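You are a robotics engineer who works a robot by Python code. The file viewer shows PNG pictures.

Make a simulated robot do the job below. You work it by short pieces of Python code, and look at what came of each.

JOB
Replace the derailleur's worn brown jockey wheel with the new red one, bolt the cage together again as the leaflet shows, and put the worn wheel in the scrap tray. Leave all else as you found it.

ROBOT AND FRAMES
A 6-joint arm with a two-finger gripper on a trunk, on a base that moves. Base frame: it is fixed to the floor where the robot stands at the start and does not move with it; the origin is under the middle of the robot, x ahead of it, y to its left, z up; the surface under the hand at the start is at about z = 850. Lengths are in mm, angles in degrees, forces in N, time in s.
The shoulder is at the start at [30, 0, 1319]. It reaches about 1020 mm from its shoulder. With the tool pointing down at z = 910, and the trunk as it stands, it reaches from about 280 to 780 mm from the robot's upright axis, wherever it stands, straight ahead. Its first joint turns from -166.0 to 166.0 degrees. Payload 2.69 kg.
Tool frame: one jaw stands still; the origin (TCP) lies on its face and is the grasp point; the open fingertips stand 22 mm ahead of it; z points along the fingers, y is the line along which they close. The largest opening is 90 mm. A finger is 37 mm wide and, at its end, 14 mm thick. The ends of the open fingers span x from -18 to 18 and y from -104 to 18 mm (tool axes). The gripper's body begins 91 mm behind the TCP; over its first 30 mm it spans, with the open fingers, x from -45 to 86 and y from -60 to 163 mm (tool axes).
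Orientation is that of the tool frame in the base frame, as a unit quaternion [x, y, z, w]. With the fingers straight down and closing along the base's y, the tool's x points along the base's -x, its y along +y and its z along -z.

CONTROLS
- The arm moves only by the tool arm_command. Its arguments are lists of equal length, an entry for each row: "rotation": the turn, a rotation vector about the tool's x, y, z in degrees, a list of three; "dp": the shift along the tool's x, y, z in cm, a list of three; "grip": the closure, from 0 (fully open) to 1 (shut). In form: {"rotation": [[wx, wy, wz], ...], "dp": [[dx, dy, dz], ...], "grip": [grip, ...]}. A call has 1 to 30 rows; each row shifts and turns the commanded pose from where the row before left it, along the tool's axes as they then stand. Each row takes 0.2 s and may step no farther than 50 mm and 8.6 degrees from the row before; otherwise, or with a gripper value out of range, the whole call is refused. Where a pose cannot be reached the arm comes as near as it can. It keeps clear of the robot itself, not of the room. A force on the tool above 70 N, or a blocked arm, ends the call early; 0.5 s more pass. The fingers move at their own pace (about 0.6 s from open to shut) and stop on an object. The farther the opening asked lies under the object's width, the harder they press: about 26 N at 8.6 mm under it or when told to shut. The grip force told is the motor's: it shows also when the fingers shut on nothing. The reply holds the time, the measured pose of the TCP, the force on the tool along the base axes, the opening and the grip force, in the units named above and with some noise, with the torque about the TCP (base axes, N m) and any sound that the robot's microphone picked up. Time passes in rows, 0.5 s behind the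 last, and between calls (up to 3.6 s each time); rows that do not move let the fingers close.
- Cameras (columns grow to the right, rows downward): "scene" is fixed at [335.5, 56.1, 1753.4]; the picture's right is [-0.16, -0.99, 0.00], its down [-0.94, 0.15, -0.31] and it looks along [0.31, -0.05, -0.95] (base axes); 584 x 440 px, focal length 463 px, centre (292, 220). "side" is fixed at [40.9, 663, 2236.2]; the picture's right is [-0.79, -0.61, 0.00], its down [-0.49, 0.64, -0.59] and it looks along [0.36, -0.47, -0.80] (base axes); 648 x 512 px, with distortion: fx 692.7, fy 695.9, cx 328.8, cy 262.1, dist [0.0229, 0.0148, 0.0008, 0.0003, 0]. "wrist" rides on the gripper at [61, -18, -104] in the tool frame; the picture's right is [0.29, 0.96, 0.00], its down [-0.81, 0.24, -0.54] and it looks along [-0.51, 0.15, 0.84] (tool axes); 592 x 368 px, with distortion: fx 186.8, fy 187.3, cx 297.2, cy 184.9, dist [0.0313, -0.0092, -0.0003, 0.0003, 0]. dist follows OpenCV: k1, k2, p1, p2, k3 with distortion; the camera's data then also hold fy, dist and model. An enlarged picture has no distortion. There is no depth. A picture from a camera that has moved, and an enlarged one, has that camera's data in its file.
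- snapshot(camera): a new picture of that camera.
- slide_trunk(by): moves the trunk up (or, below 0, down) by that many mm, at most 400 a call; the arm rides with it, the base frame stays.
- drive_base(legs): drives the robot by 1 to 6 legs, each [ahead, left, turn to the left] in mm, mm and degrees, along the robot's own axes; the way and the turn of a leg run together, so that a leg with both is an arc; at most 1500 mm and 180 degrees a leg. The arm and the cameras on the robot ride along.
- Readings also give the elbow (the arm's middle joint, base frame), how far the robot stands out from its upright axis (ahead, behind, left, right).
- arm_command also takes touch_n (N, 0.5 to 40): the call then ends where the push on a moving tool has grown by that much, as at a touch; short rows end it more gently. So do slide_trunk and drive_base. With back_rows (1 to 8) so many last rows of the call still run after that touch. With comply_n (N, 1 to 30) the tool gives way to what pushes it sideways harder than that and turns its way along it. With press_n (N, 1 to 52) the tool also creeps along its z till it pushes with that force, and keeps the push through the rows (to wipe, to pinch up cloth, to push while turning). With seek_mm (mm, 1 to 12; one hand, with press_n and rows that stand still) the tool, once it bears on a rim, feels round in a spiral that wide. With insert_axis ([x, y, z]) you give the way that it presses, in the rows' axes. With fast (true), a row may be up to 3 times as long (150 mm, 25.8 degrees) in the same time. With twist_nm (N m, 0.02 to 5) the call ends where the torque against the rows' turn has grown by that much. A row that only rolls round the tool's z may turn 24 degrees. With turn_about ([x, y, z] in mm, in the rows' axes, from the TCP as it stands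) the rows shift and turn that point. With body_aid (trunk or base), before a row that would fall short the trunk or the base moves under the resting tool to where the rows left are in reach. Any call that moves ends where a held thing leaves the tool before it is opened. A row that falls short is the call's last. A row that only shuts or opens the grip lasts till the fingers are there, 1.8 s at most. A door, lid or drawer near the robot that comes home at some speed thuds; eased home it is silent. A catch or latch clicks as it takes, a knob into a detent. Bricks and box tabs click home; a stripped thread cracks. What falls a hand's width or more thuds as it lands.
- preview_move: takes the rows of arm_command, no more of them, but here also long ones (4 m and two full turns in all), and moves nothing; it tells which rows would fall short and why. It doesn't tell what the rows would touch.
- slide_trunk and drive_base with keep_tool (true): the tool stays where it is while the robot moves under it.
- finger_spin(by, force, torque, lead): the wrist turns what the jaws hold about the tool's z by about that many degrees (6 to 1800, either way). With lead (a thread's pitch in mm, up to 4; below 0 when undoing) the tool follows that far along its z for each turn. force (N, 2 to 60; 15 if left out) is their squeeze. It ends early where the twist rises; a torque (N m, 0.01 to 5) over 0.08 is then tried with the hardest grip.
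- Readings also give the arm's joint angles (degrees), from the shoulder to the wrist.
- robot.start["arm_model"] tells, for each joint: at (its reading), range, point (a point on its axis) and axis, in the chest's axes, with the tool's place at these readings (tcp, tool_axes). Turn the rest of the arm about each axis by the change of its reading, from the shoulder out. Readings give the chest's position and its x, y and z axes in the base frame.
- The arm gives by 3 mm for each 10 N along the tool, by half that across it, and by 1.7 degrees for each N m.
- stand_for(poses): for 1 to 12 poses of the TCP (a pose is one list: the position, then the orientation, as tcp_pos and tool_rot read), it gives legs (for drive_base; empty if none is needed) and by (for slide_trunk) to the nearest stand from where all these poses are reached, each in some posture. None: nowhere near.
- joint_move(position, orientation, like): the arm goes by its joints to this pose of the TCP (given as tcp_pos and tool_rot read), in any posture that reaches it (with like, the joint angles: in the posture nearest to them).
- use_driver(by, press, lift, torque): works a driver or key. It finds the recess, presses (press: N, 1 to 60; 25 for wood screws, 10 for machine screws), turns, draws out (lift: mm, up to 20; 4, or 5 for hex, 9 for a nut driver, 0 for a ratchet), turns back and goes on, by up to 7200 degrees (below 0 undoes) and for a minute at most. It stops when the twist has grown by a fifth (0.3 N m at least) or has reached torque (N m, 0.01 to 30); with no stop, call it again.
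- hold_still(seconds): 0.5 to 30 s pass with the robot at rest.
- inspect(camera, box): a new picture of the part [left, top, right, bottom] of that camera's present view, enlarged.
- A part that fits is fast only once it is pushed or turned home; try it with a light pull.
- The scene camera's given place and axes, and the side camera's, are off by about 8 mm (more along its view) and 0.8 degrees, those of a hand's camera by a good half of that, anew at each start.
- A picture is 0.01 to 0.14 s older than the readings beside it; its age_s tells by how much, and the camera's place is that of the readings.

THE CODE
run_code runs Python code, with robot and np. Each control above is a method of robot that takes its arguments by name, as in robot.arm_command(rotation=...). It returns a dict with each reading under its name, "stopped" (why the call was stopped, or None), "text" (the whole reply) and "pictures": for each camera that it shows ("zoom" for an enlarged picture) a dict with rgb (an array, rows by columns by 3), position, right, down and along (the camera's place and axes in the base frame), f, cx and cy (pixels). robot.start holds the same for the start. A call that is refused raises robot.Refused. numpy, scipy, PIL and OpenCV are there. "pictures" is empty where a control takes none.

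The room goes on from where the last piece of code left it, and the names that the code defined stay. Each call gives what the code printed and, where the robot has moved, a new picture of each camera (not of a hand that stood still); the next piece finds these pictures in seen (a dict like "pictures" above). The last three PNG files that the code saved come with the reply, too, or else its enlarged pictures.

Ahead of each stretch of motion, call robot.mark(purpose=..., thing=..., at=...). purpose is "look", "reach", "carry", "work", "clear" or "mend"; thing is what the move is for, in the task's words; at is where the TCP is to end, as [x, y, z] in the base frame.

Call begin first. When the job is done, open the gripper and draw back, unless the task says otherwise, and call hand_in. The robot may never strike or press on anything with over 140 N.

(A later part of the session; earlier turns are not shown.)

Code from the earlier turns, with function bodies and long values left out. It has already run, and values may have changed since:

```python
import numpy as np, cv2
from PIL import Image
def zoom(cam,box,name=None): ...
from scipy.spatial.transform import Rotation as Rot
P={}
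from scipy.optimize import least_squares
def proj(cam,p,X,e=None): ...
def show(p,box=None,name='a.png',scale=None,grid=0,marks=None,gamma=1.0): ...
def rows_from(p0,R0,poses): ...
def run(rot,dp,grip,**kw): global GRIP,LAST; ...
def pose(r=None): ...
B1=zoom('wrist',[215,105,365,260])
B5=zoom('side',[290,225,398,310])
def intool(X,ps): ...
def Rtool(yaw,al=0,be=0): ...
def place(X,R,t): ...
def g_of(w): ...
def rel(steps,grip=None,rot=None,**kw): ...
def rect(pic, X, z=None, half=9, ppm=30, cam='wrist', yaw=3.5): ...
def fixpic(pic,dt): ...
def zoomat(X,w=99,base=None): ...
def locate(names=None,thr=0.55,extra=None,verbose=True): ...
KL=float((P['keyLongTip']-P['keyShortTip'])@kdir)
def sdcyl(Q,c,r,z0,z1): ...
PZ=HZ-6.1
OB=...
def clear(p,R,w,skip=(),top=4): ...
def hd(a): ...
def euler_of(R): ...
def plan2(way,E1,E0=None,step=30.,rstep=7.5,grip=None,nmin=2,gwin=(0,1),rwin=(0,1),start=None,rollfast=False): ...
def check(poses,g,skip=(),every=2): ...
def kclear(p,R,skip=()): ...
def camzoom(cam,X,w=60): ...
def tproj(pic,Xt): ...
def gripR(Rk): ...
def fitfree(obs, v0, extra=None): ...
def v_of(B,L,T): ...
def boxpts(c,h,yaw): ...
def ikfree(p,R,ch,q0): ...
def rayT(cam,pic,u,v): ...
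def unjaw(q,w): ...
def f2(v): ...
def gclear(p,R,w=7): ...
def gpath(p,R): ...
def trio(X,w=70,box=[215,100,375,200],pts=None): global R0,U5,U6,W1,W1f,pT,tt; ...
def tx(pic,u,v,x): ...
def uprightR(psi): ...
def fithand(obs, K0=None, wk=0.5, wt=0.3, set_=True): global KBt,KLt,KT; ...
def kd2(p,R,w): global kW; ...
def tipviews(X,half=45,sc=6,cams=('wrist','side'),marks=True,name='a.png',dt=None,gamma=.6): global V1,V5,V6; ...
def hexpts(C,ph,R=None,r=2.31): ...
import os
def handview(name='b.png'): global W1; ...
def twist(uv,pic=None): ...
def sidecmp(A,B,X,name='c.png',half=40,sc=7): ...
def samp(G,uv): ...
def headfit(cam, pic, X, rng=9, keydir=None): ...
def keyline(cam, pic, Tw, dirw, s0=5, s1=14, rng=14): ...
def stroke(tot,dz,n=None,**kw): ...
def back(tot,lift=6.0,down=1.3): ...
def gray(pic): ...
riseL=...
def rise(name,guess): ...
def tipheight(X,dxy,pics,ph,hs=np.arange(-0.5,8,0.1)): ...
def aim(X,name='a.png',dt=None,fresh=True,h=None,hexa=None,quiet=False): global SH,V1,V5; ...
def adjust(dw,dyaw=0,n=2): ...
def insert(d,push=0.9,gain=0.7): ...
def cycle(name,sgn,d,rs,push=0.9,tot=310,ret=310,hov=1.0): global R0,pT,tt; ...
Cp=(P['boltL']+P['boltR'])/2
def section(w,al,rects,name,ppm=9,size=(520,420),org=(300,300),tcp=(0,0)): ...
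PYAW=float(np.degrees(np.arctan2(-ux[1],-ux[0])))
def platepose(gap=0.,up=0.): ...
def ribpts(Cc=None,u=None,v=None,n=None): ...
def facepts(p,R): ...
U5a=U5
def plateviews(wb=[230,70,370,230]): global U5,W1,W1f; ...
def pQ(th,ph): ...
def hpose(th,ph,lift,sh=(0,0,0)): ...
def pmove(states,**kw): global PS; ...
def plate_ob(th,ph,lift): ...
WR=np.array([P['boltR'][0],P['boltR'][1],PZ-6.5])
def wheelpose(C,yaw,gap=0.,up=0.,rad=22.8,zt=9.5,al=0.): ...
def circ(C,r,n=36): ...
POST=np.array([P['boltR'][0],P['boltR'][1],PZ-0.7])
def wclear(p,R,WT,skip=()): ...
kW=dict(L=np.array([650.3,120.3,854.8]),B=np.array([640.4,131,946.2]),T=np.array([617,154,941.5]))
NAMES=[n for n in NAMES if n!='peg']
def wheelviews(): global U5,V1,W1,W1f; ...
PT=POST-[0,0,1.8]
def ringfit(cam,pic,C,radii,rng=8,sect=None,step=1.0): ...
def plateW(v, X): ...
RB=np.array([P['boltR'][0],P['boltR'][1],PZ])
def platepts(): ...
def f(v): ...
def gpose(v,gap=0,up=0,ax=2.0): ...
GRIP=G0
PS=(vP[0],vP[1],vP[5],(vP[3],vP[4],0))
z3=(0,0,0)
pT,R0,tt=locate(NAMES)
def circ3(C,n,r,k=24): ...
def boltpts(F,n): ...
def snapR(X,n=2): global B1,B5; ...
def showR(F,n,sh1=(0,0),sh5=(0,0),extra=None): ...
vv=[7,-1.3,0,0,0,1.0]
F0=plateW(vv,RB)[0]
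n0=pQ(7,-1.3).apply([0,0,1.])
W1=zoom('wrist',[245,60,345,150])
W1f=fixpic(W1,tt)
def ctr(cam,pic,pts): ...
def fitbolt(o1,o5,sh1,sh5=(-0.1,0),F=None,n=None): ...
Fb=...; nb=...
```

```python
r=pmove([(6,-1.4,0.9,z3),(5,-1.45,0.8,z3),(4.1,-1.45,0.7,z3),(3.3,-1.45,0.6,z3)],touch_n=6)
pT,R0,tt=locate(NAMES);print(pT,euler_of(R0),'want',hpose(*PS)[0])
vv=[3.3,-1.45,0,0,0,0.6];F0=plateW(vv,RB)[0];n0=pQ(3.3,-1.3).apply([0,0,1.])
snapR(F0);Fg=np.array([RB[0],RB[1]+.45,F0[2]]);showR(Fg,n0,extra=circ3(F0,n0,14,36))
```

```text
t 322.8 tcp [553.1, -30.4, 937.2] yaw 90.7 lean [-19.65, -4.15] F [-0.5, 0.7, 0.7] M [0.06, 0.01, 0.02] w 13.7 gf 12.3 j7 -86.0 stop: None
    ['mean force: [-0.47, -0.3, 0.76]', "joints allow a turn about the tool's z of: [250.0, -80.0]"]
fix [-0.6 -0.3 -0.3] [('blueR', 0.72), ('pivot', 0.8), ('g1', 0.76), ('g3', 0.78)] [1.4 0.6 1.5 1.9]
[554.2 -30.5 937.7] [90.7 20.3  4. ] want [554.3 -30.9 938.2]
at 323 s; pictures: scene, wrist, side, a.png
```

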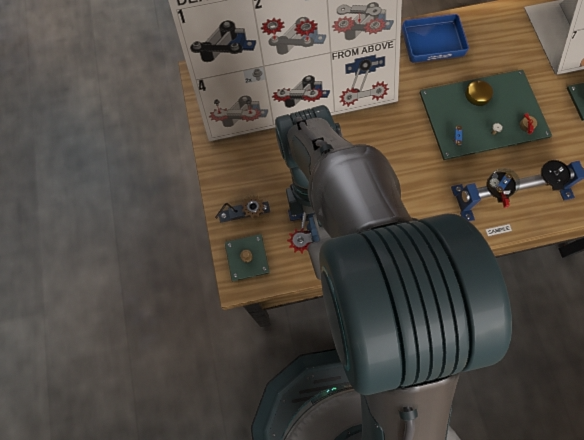

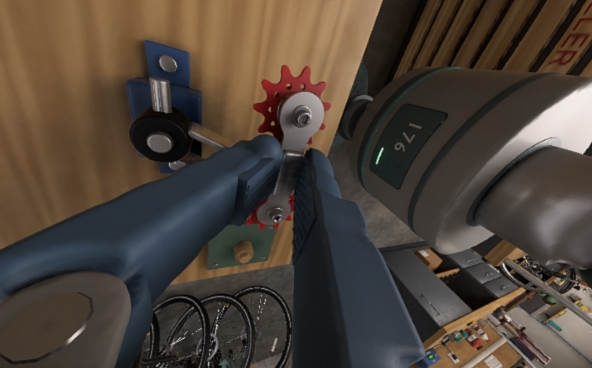

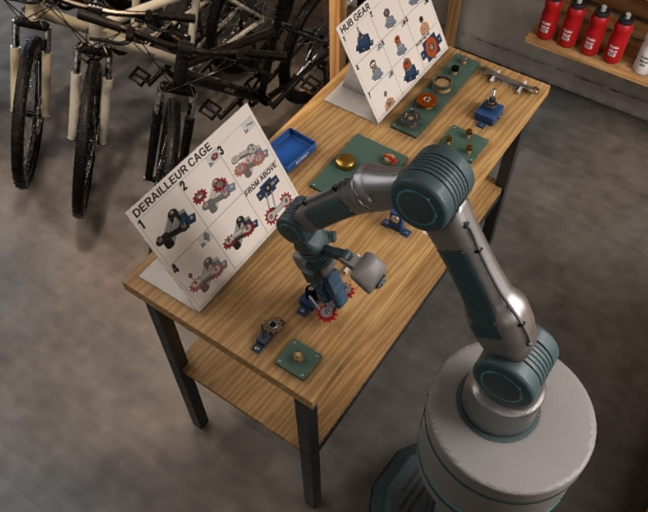

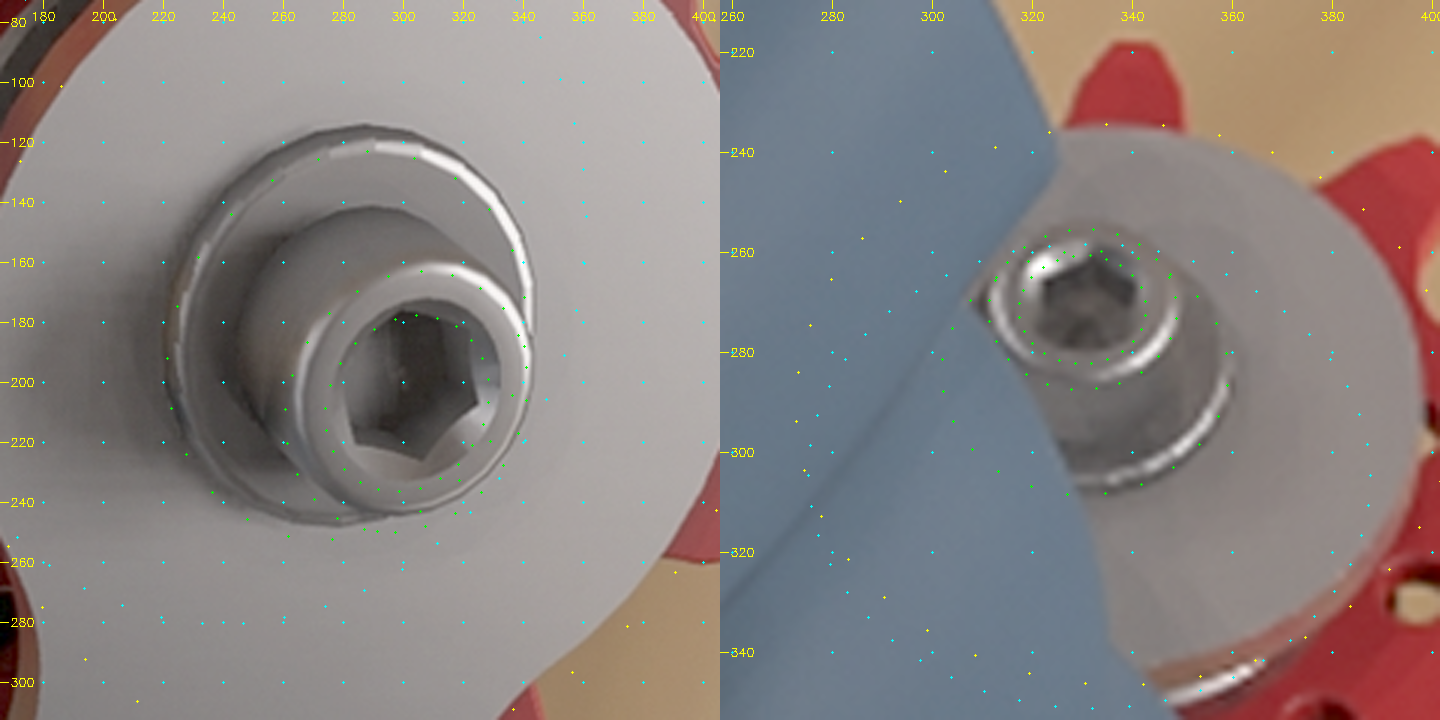

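```python
r=pmove([(2.8,-0.7,0.55,z3),(2.2,-0.1,0.5,z3),(1.4,0,0.4,z3),(0.7,0,0.25,z3),(0.1,0,0.1,z3)],touch_n=5)
pT,R0,tt=locate(NAMES);print(pT,euler_of(R0),'want',hpose(*PS)[0])
snapR(RB+[0,0,3]);showR(RB+[0,0,3.5],np.array([0,0,1.]),extra=circ(RB,14,36))
U5=camzoom('side',Cp,w=60)
def pair(A,B,box,name,sc=3,gamma=.65):
    ims=[]
    for pic in (A,B):
        show(pic,box,'tmp.png',scale=sc,gamma=gamma,grid=20);ims.append(np.array(Image.open('tmp.png')))
    os.remove('tmp.png');Image.fromarray(np.hstack(ims)).save(name)
pair(U5a,U5,[380,60,550,240],'b.png',sc=4);pair(U5a,U5,[150,310,320,470],'c.png',sc=4)
```

```text
t 324.4 tcp [554.4, -32.0, 935.4] yaw 93.2 lean [-20.12, -1.95] F [-1.1, 0.1, -0.2] M [0.0, 0.0, -0.04] w 13.3 gf 11.7 j7 -90.7 stop: None
    ['mean force: [-1.03, -0.26, -0.06]', "joints allow a turn about the tool's z of: [260.0, -80.0]"]
fix [ 0.3 -0.4  0.2] [('blueR', 0.77), ('pivot', 0.82), ('g1', 0.77)] [1.3 1.3 1.5]
[554.9 -31.9 935.4] [93.3 20.5  0.7] want [555.3 -32.  935.5]
at 324 s; pictures: scene, wrist, side, a.png, b.png, c.png
```

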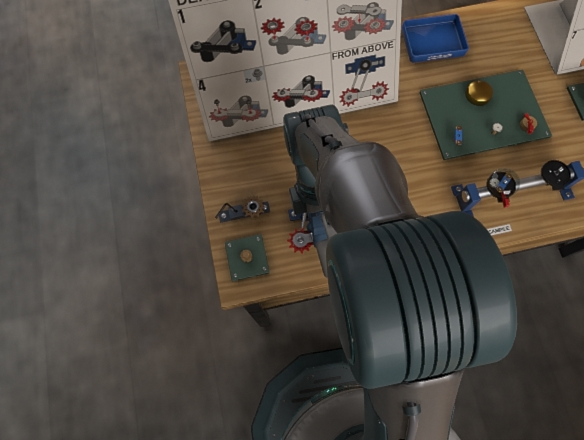

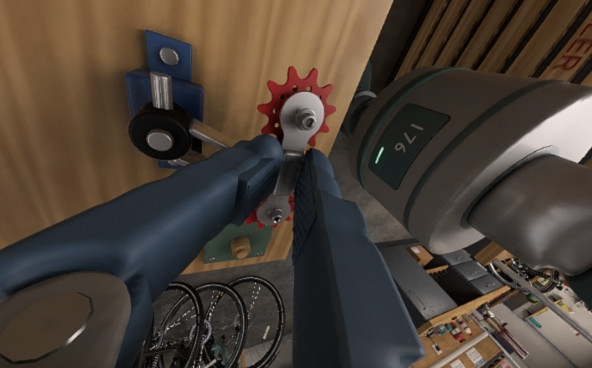

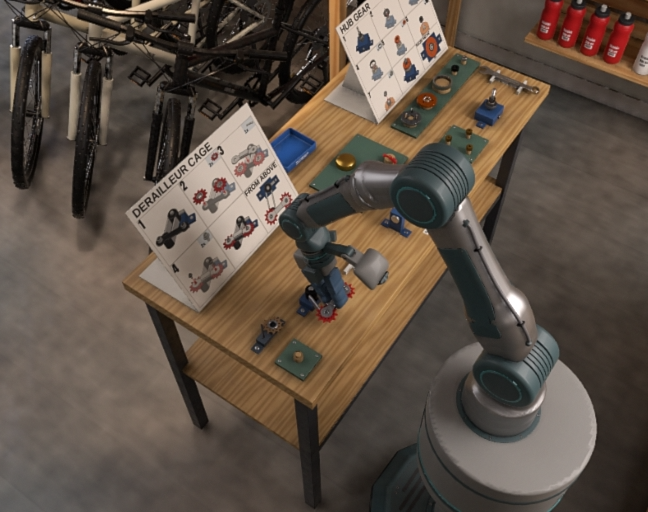

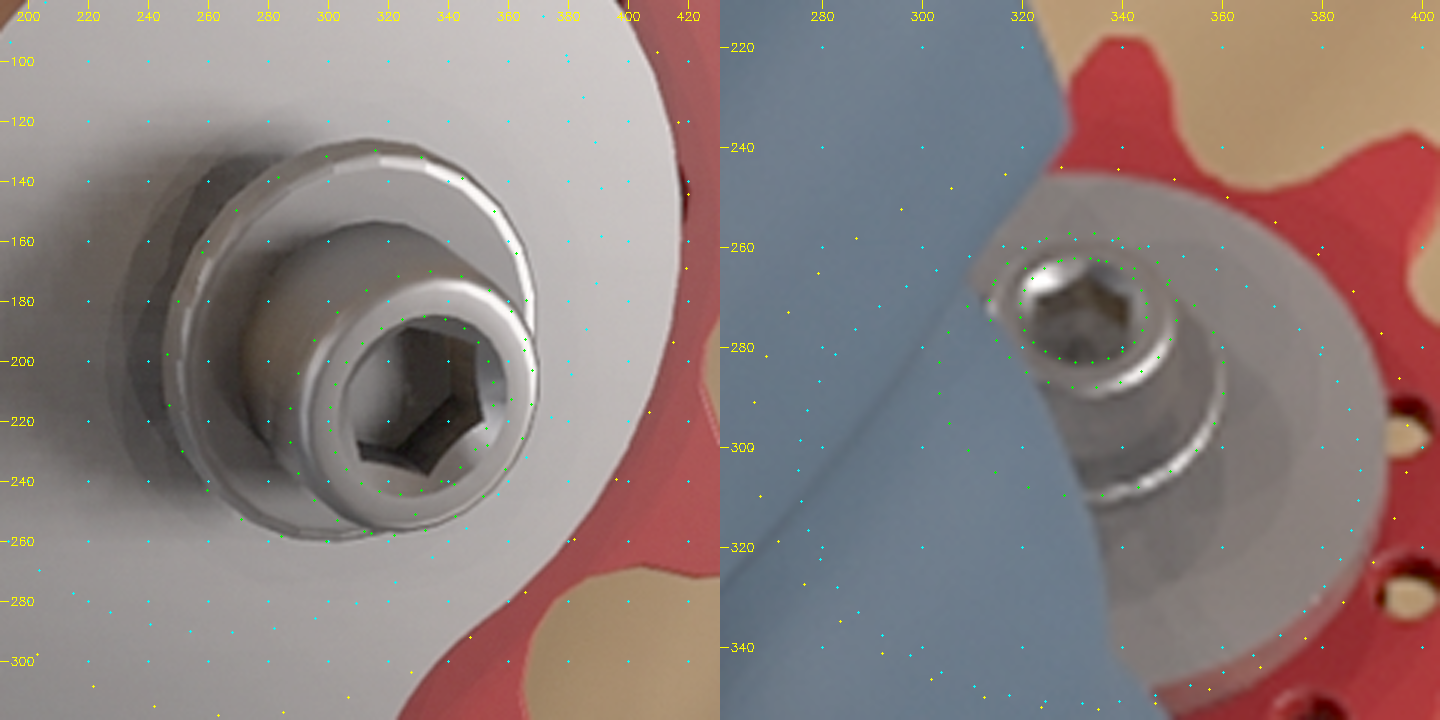

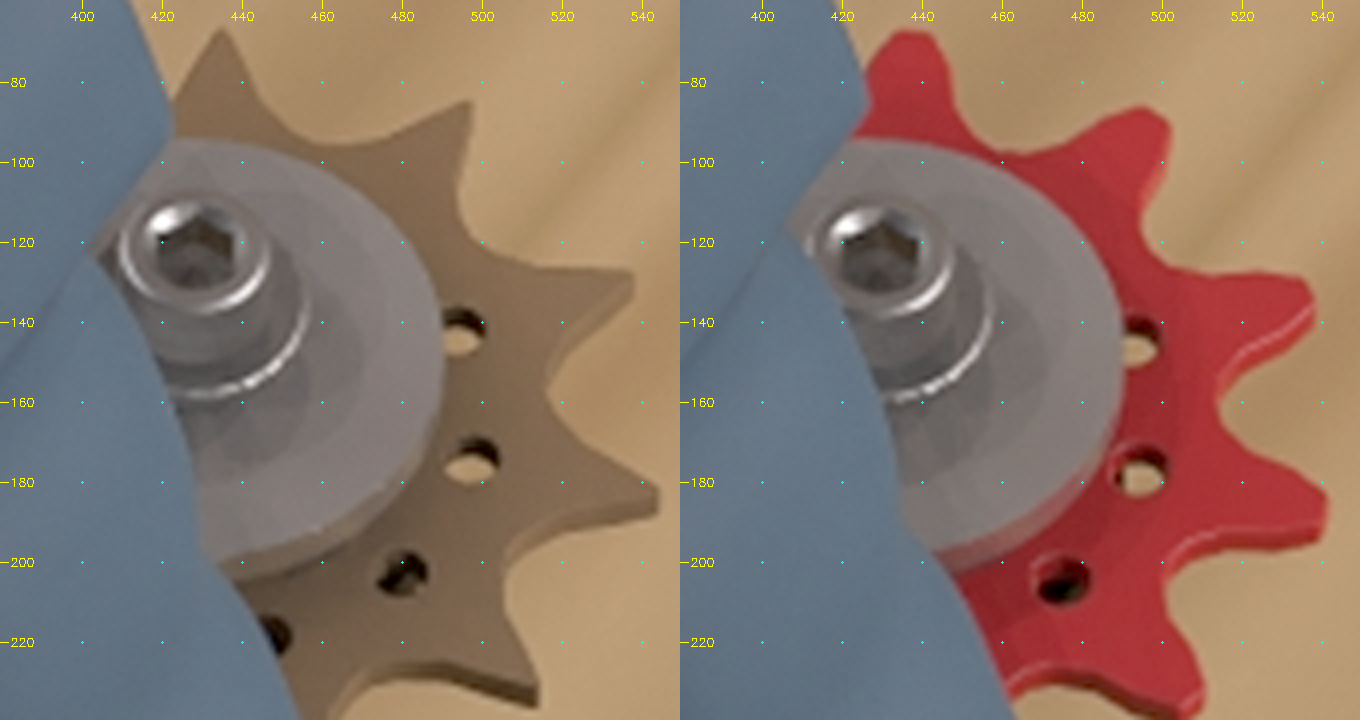

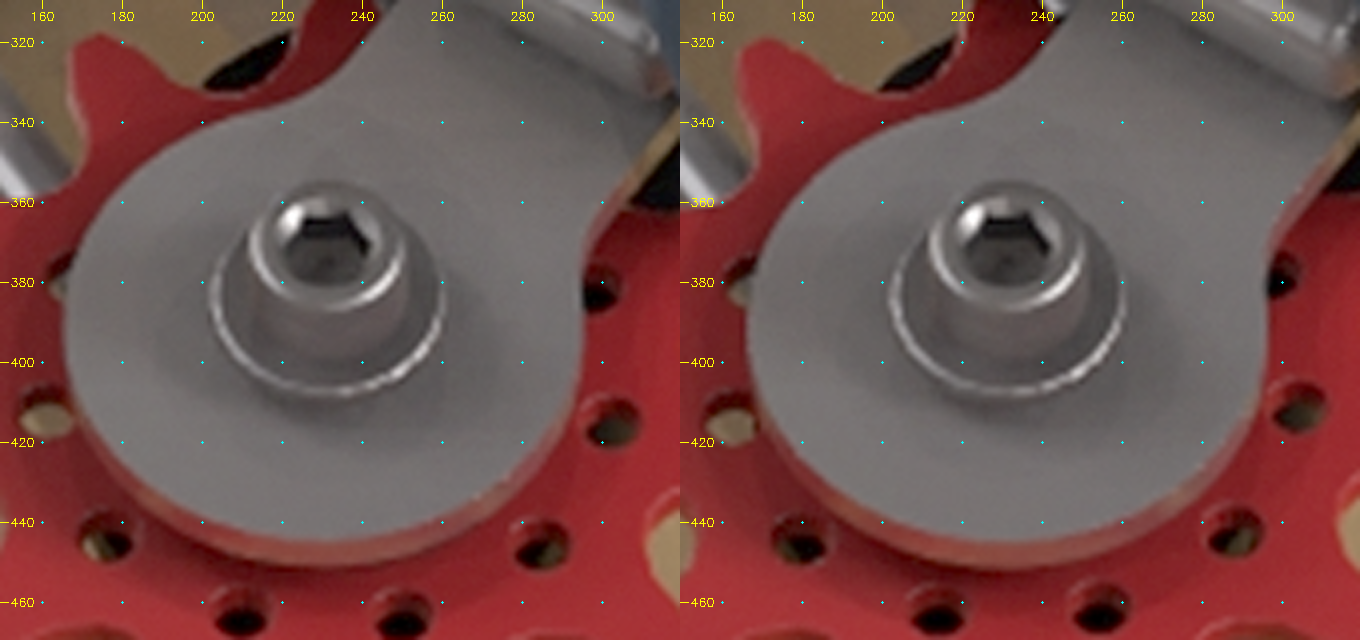

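```python
KC=np.array([638,135,915.])
K5=camzoom('side',KC,w=50);K6=camzoom('scene',KC,w=60)
KPw=np.vstack([np.linspace(kW['L'],kW['B'],20),np.linspace(kW['B'],kW['T'],8)])
show(K5,[200,110,480,450],'a.png',scale=3,gamma=.6,grid=20,marks=[(proj('side',K5,KPw),(0,255,0)),(proj('side',K5,P['holeA']),(255,0,0))])
show(K6,[100,100,500,350],'b.png',scale=3,gamma=.6,grid=20,marks=[(proj('scene',K6,KPw),(0,255,0)),(proj('scene',K6,P['holeA']),(255,0,0))])
```

```text
at 324 s; pictures: a.png, b.png
```

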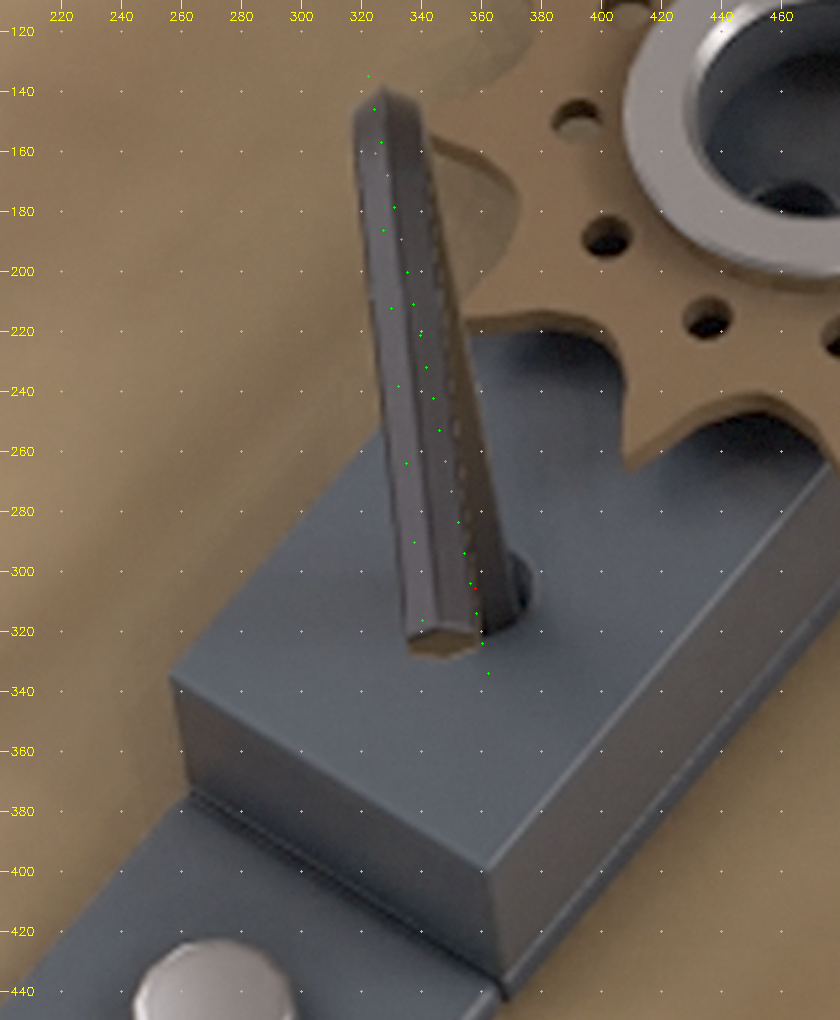

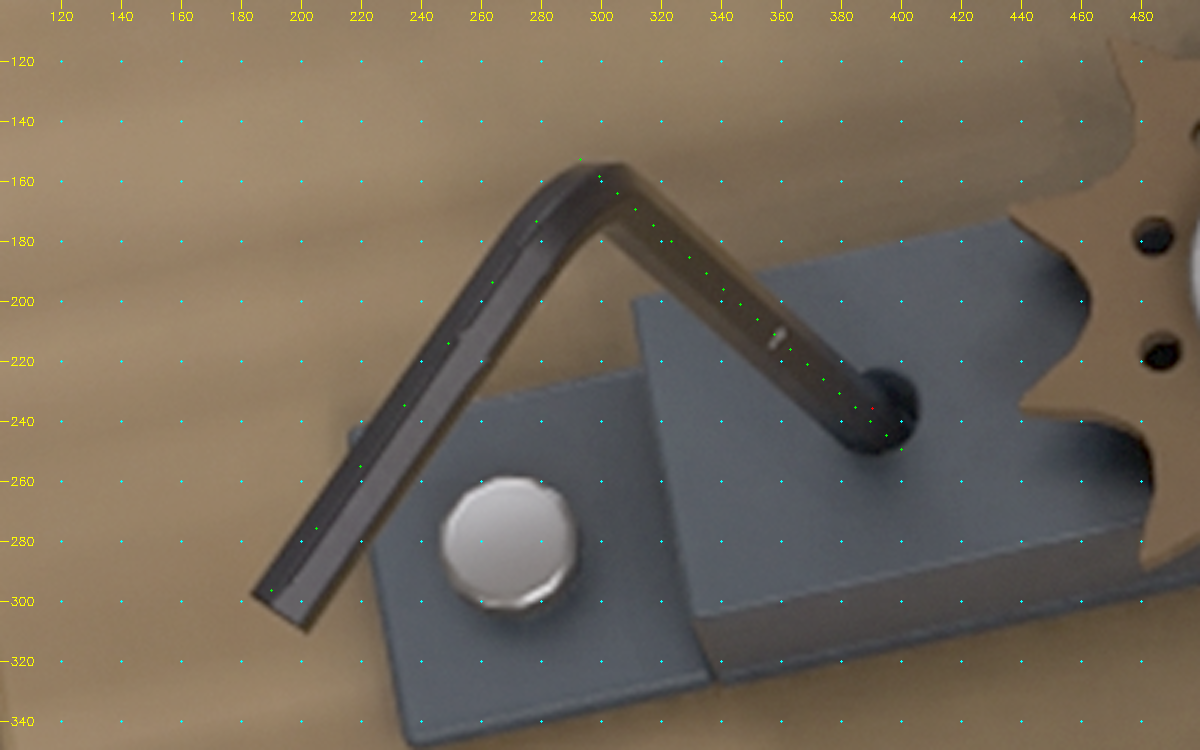

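```python
s5=np.array([2,1.]);s6=np.array([1.5,1.])
obs=[('side',K5,'T',np.array([347.5,323.5])-s5,1),('side',K5,'BT',np.array([331,170.])-s5,1),('scene',K6,'T',np.array([193.5,302.5])-s6,1),('scene',K6,'BT',np.array([275,188.])-s6,1),('scene',K6,'BL',np.array([330,190.])-s6,1),('scene',K6,'BL',np.array([375,229.])-s6,1)]
def ex(K):
    a=(K['B']-K['L'])/KL;X=K['L']+a*(866.5-K['L'][2])/a[2];h=a[:2]/np.linalg.norm(a[:2])
    return np.r_[(X[:2]-P['holeA'][:2]-0.7*h)*4,(K['L'][2]-854.6)*1.5]
kW,kWR,vk=fitfree(obs,v_of(kW['B'],kW['L'],kW['T']),ex)
def keyframe(K):
    z=(K['L']-K['B']);z/=np.linalg.norm(z);x=-(K['T']-K['B']);x-=z*(x@z);x/=np.linalg.norm(x)
    return Rot.from_matrix(np.column_stack([x,np.cross(z,x),z]))
Rk=keyframe(kW);Ek=euler_of(Rk);print(Ek)
OB['plate']=plate_ob(0,0,0);OB['headR']=lambda Q:sdcyl(Q,P['boltR'],6.2,PZ,PZ+9.6)
p0,R0=pose();yh=hd(PYAW+90)
rot0,dp0=rows_from(p0,R0,[(p0+v,R0) for v in ([0,0,0],yh*1.0,yh*2.2+[0,0,1.5],yh*2+[0,0,9])])
p1=p0+yh*2+[0,0,9];G0=GRIP;GRIP=g_of(19)
pa=place(kW['B'],Rk,[0,-5.5,32]);pg=place(kW['B'],Rk,[0,-4.5,-6])
rot,dp,g,poses=plan2([p1+[2,3,24],np.array([585,40,995.]),pa-tt+[-8,-10,10],pa-tt,pg-tt],Ek,start=(p1,R0),step=26,rwin=(0.08,0.72),grip=g_of(17));GRIP=G0
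print(check(poses,g,every=1),[clear(p+tt,R,90*(1-gg),top=1)[0] for (p,R),gg in zip(poses,g)])
```

```text
{'B': [639.8, 130.8, 945.8], 'L': [650.1, 120.4, 854.7], 'T': [616.1, 154.0, 940.4]} [-0.4 -0.   0.  -0.3  1.2 -0.3  1.7  0.6 -0.9  1.1  0.1]
[135.7   0.1   9.1]
rows 14 clear (0.3, 'fix', 'key', 12) ik err 0.0 end q [ -22.1   27.9  109.3  -12.9   40.1 -104. ] min|j6| 40.0 max dq [3.3 2.3 2.2 1.8 3.7 2.8]
(0.3, 1.2729394164615108e-12) [(14.2, 'mov', 'plate'), (25.0, 'mov', 'plate'), (33.8, 'fix', 'plate'), (40.4, 'fix', 'headL'), (48.6, 'fix', 'headL'), (56.2, 'fix', 'headL'), (52.4, 'mov', 'key'), (37.1, 'mov', 'key'), (29.0, 'mov', 'key'), (26.3, 'mov', 'key'), (13.9, 'fix', 'key'), (1.1, 'fix', 'key'), (0.3, 'fix', 'key'), (1.6, 'fix', 'key')]
at 324 s; pictures: none, as the robot has not moved
```

```python
G0=GRIP;GRIP=g_of(19)
pa=place(kW['B'],Rk,[0,-6,34])
rot,dp,g,poses=plan2([p1+[2,3,24],np.array([585,40,995.]),pa-tt+[-8,-10,10],pa-tt],Ek,start=(p1,R0),step=26,rwin=(0.08,0.9),grip=g_of(16));GRIP=G0
print(check(poses,g,every=1))
robot.mark(purpose='clear',thing='outer cage plate',at=[float(v) for v in p1])
r=run(rot0,dp0,[g_of(19)]*4)
if not r['stopped']:
    robot.mark(purpose='reach',thing='hex key',at=[float(v) for v in place(kW['B'],Rk,[0,-2,-6])])
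    r=run(rot,dp,g)
NAMES=['blueR','pivot','hldR','g2','g1','g3']
pT,R0,tt=locate(NAMES);print(pT,euler_of(R0),[intool(kW[n],(pT,R0)).round(1) for n in 'LBT'])
KPw=np.vstack([np.linspace(kW['L'],kW['B'],20),np.linspace(kW['B'],kW['T'],8)])
W1=zoom('wrist',[215,110,375,210]);W1f=fixpic(W1,tt)
show(W1,[160,0,420,373],'a.png',scale=3,grid=20,gamma=.55,marks=[(proj('wrist',W1f,KPw),(0,255,0)),(proj('wrist',W1f,P['holeA']),(255,0,0))])
U5=camzoom('side',Cp,w=60);show(U5,[60,40,590,470],'b.png',scale=2,gamma=.65,grid=20)
print(rise('boltR',3.5),rise('boltL',1.78))
```

```text
rows 12 clear (11.8, 'fix', 'key', 11) ik err 0.0 end q [ -22.7   24.   108.3  -11.8   44.9 -104.9] min|j6| 45.0 max dq [3.3 1.6 1.1 1.6 3.  2.3]
(11.8, 4.983890411620654e-13)
t 326.0 tcp [553.3, -30.9, 944.0] yaw 93.2 lean [-20.12, -1.95] F [-0.2, 0.1, 0.7] M [-0.03, 0.0, 0.0] w 19.2 gf 0.0 j7 -90.7 stop: None
    ["joints allow a turn about the tool's z of: [260.0, -80.0]"]
t 329.4 tcp [632.6, 130.1, 981.2] yaw 135.8 lean [6.59, -6.25] F [0.1, 0.1, -0.3] M [-0.03, -0.01, 0.0] w 16.6 gf 0.0 j7 -104.5 stop: None
    ["joints allow a turn about the tool's z of: [270.0, -60.0]"]
fix [0. 0. 0.] [] []
[633.5 130.2 980.1] [135.8  -0.1   9.2] [array([ -1.6,  -4.3, 126.8]), array([-1.4, -4.8, 34.5]), array([-35. ,  -4.8,  34.5])]
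(np.float64(3.22), np.float64(-0.09), np.float64(17.3)) (np.float64(1.75), np.float64(-0.03), np.float64(20.2))
at 329 s; pictures: scene, wrist, side, a.png, b.png
```

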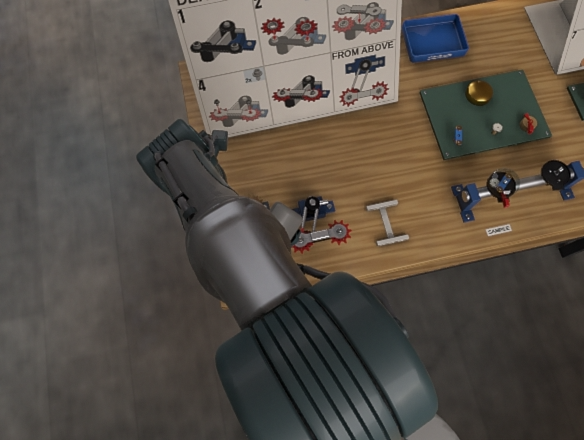

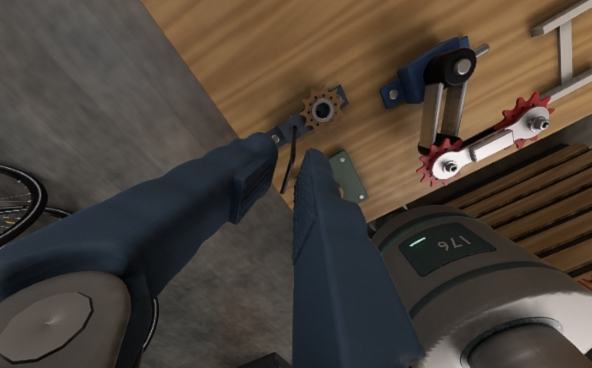

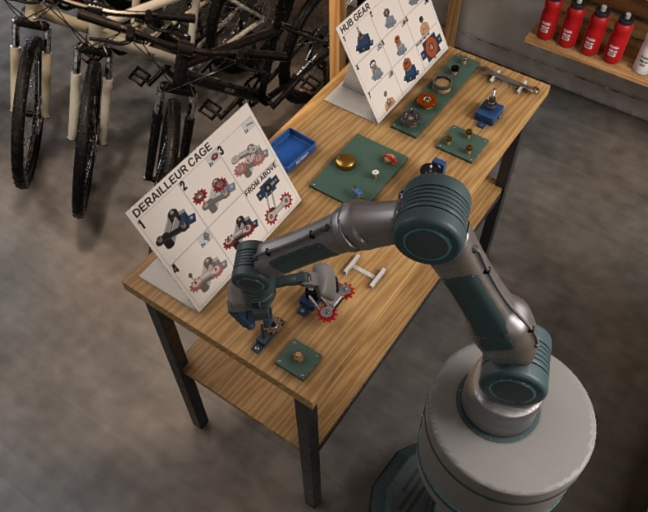

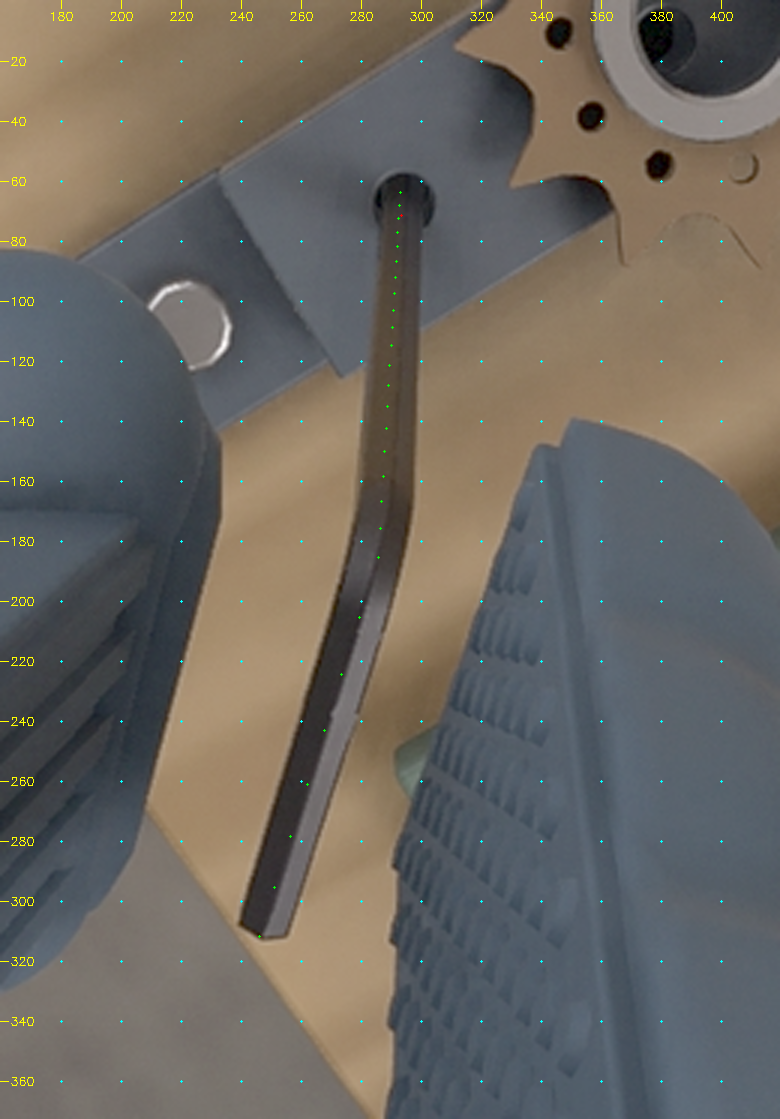

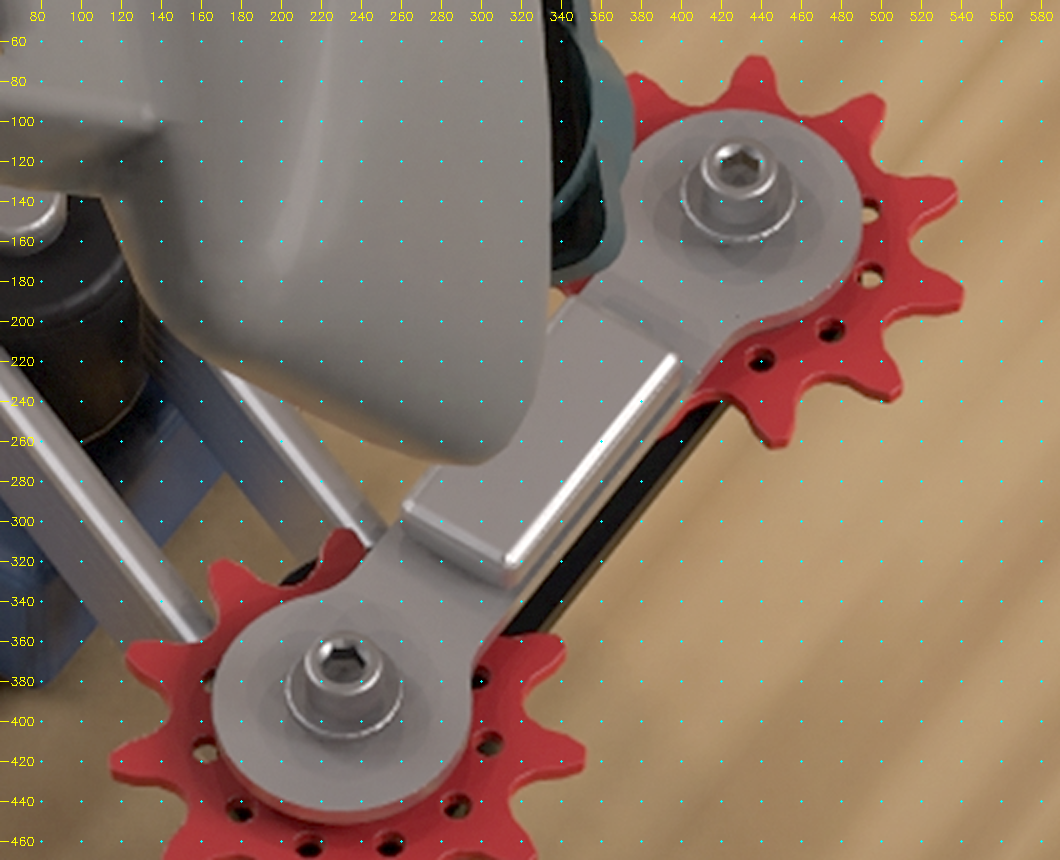

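```python
r=rel([[-0.2,0,8],[-0.2,0,12],[-0.1,0,11],[0,0,6.5],[0,0,3]])
p0,R0=pose()
W1=zoom('wrist',[215,110,375,260])
show(W1,[150,20,450,373],'a.png',scale=3,grid=20,gamma=.55,marks=[(tproj(W1,np.vstack([np.linspace([0,-4.3,86.2],[0,-4.3,-6.1],20),np.linspace([0,-4.3,-6.1],[-33.5,-4.3,-6.1],8)])),(0,255,0))])
print([intool(kW[n],(p0,R0)).round(1) for n in 'LBT'])
```

```text
t 330.7 tcp [634.7, 126.7, 940.2] yaw 135.8 lean [6.48, -6.2] F [0.5, 0.4, -0.1] M [-0.03, 0.01, 0.01] w 16.6 gf 0.1 j7 -103.4 stop: None
    ["joints allow a turn about the tool's z of: [270.0, -70.0]"]
[array([-0.1, -4.9, 85.8]), array([ 0. , -5.4, -6.5]), array([-33.6,  -5.4,  -6.5])]
at 331 s; pictures: scene, wrist, side, a.png
```

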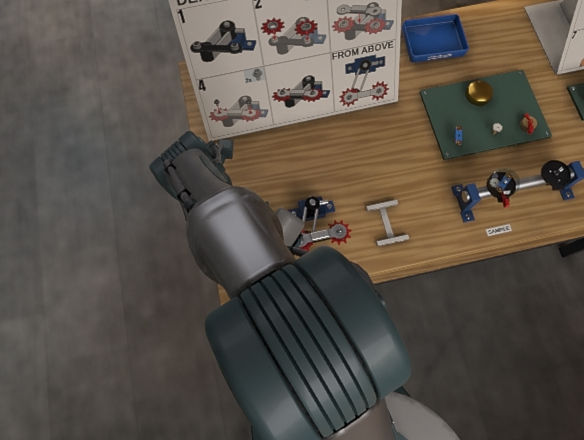

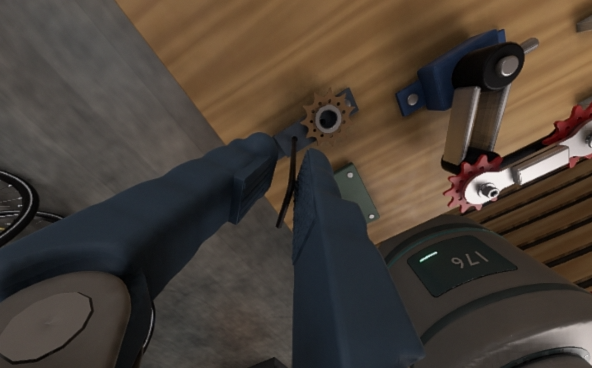

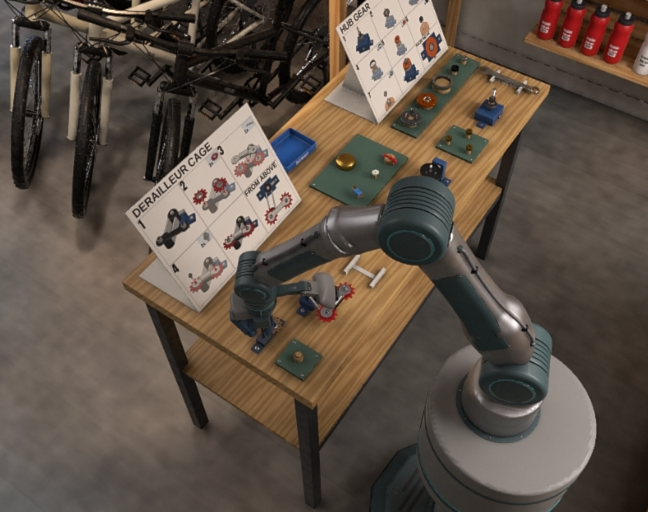

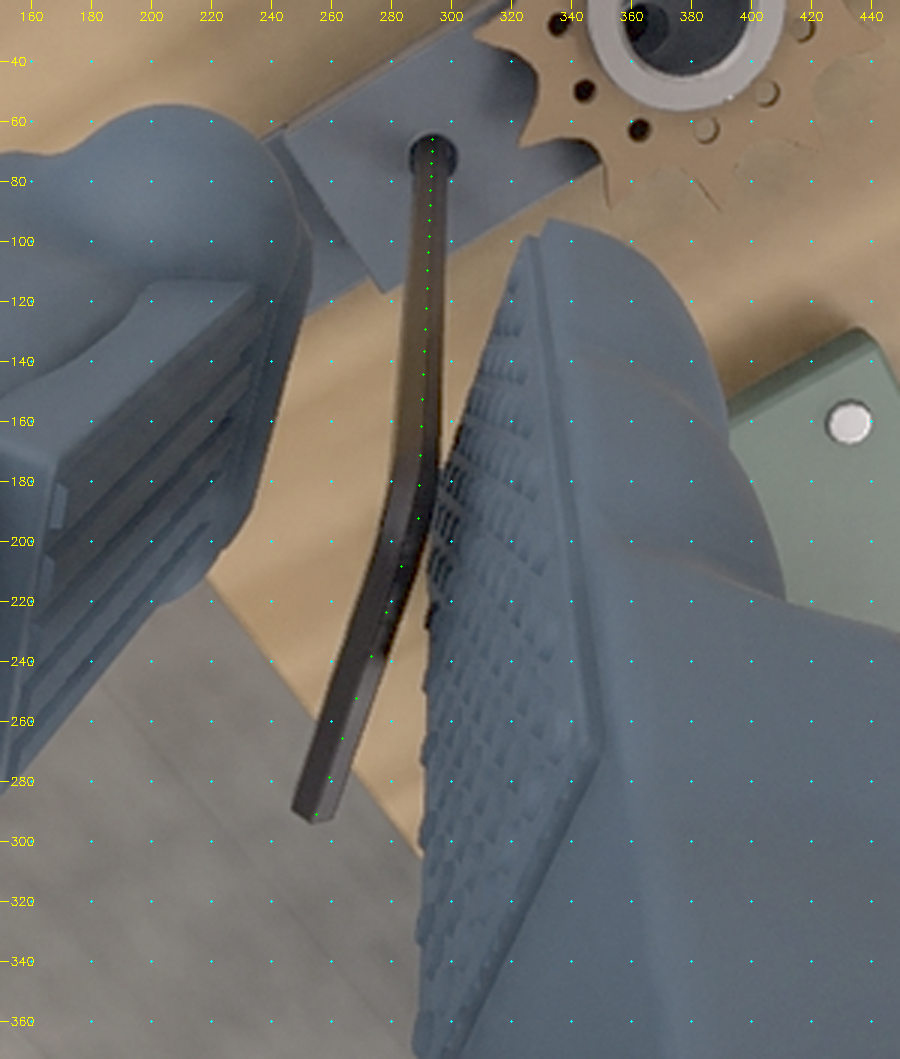

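```python
r=rel([[0,-2.2,0]]+[[0,0,0]]*3,grip=[GRIP,1,1,1])
KLt=np.array([0.2,-2.0,86.2]);KBt=np.array([-0.2,-1.9,-6.1]);KT=np.array([-33.7,-2.0,-6.1])
handview('b.png')
riseR=3.22;XR=P['boltR']+[0,0,riseR];XL=P['boltL']+[0,0,riseL]
ims=[]
for X in (XR,XL):
    row=[np.mean([rect(camzoom(cam,X),X-[0,0,.5],half=4.5,ppm=45,cam=cam,yaw=0).astype(float) for _ in range(3)],0) for cam in ('side','scene')]
    ims.append(np.hstack(row))
Image.fromarray((255*(np.vstack(ims)/255.)**.6).astype(np.uint8)).save('a.png')
```

```text
t 332.0 tcp [638.3, 128.0, 939.6] yaw 135.8 lean [6.59, -6.25] F [0.4, 0.8, 0.1] M [0.04, -0.02, 0.02] w 4.1 gf 23.5 j7 -103.4 stop: None
    ['mean force: [0.74, -0.22, -0.02]', "joints allow a turn about the tool's z of: [270.0, -70.0]"]
at 332 s; pictures: scene, wrist, side, b.png, a.png
```

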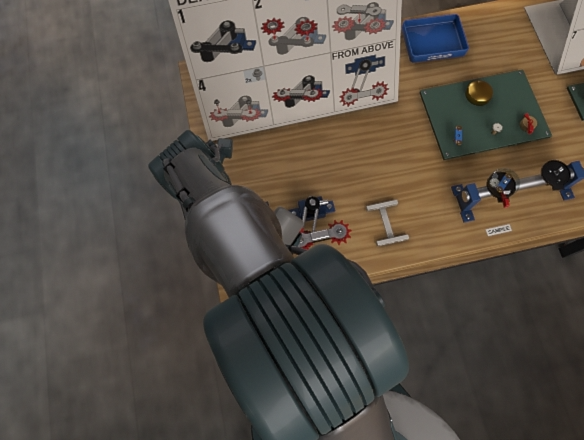

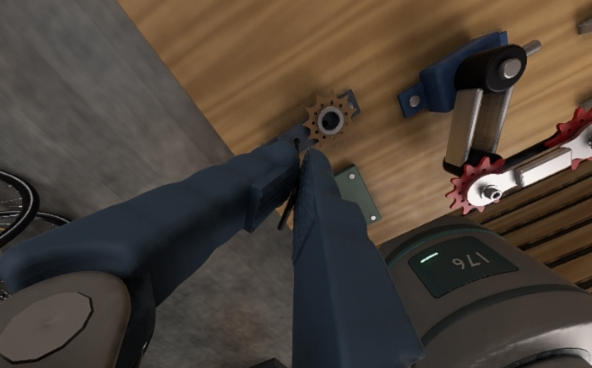

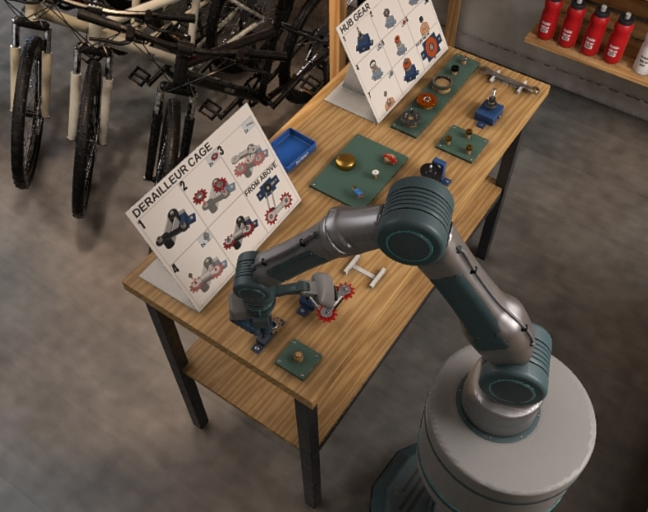

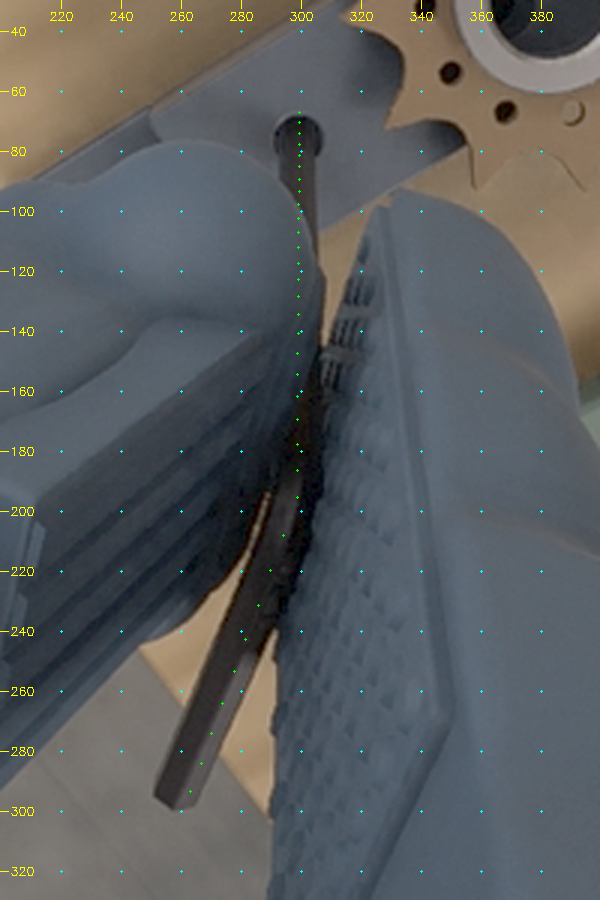

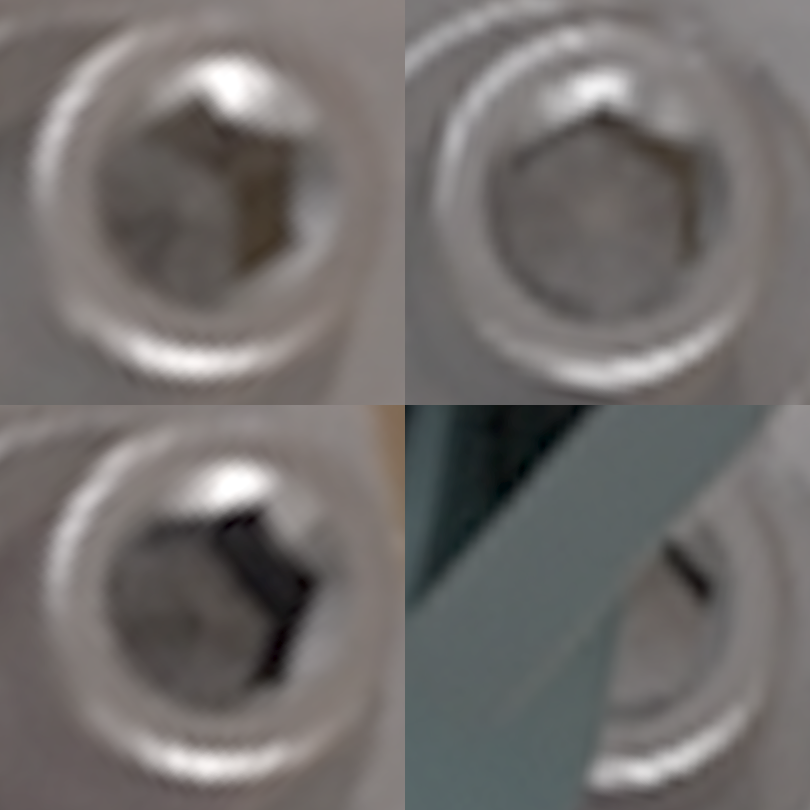

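```python
TW=1.5;OB.pop('key')
p0,R0=pose();zt=R0.apply([0,0,1.]);Rg=Rtool(121.5,0,0)
pe=place(XR+[0,0,4.5],Rg,KLt)
robot.mark(purpose='carry',thing='hex key to the right cage bolt',at=[float(v) for v in pe])
rot,dp,g,poses=plan2([p0-zt*16,p0-zt*40+[0,-3,0],np.array([615,80,1018.]),np.array([580,-20,1034.]),pe+[2,6,6],pe],(121.5,0,0),step=24,rwin=(0.12,0.9))
print(check(poses,g),[kclear(p,R) for p,R in poses])
r=run(rot,dp,g)
pT,R0,tt=locate(NAMES);print(pT,euler_of(R0),'tip',pT+R0.apply(KLt)-XR)
tipviews(XR,half=45,sc=6)
```

```text
rows 15 clear (61.6, 'fix', 'worn', 0) ik err 0.0 end q [   4.4   10.4  121.     0.1   48.8 -126. ] min|j6| 41.0 max dq [2.9 2.2 1.4 1.3 2.2 2.1]
(61.6, 8.427335884607274e-13) [(-1.3, 'holder'), (12.8, 'worn'), (25.9, 'worn'), (37.4, 'worn'), (47.9, 'worn'), (58.0, 'worn'), (56.9, 'wheelL'), (43.6, 'wheelL'), (35.4, 'wheelL'), (33.2, 'wheelL'), (29.5, 'plate'), (23.5, 'plate'), (17.8, 'plate'), (9.0, 'headR'), (1.9, 'headR')]
t 336.1 tcp [557.3, -68.6, 1017.8] yaw 121.6 lean [-0.47, -0.13] F [-0.2, 0.8, 0.1] M [0.02, 0.0, -0.01] w 4.1 gf 23.9 j7 -125.5 stop: None
    ["joints allow a turn about the tool's z of: [290.0, -40.0]"]
fix [-1.2 -0.7  1.5] [('blueR', 0.79), ('pivot', 0.8), ('hldR', 0.7)] [0.3 0.5 0.5]
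[ 556.6  -69.  1019.5] [121.6   0.4  -0.2] tip [-2.  -1.4  5.3]
at 336 s; pictures: scene, wrist, side, a.png
```

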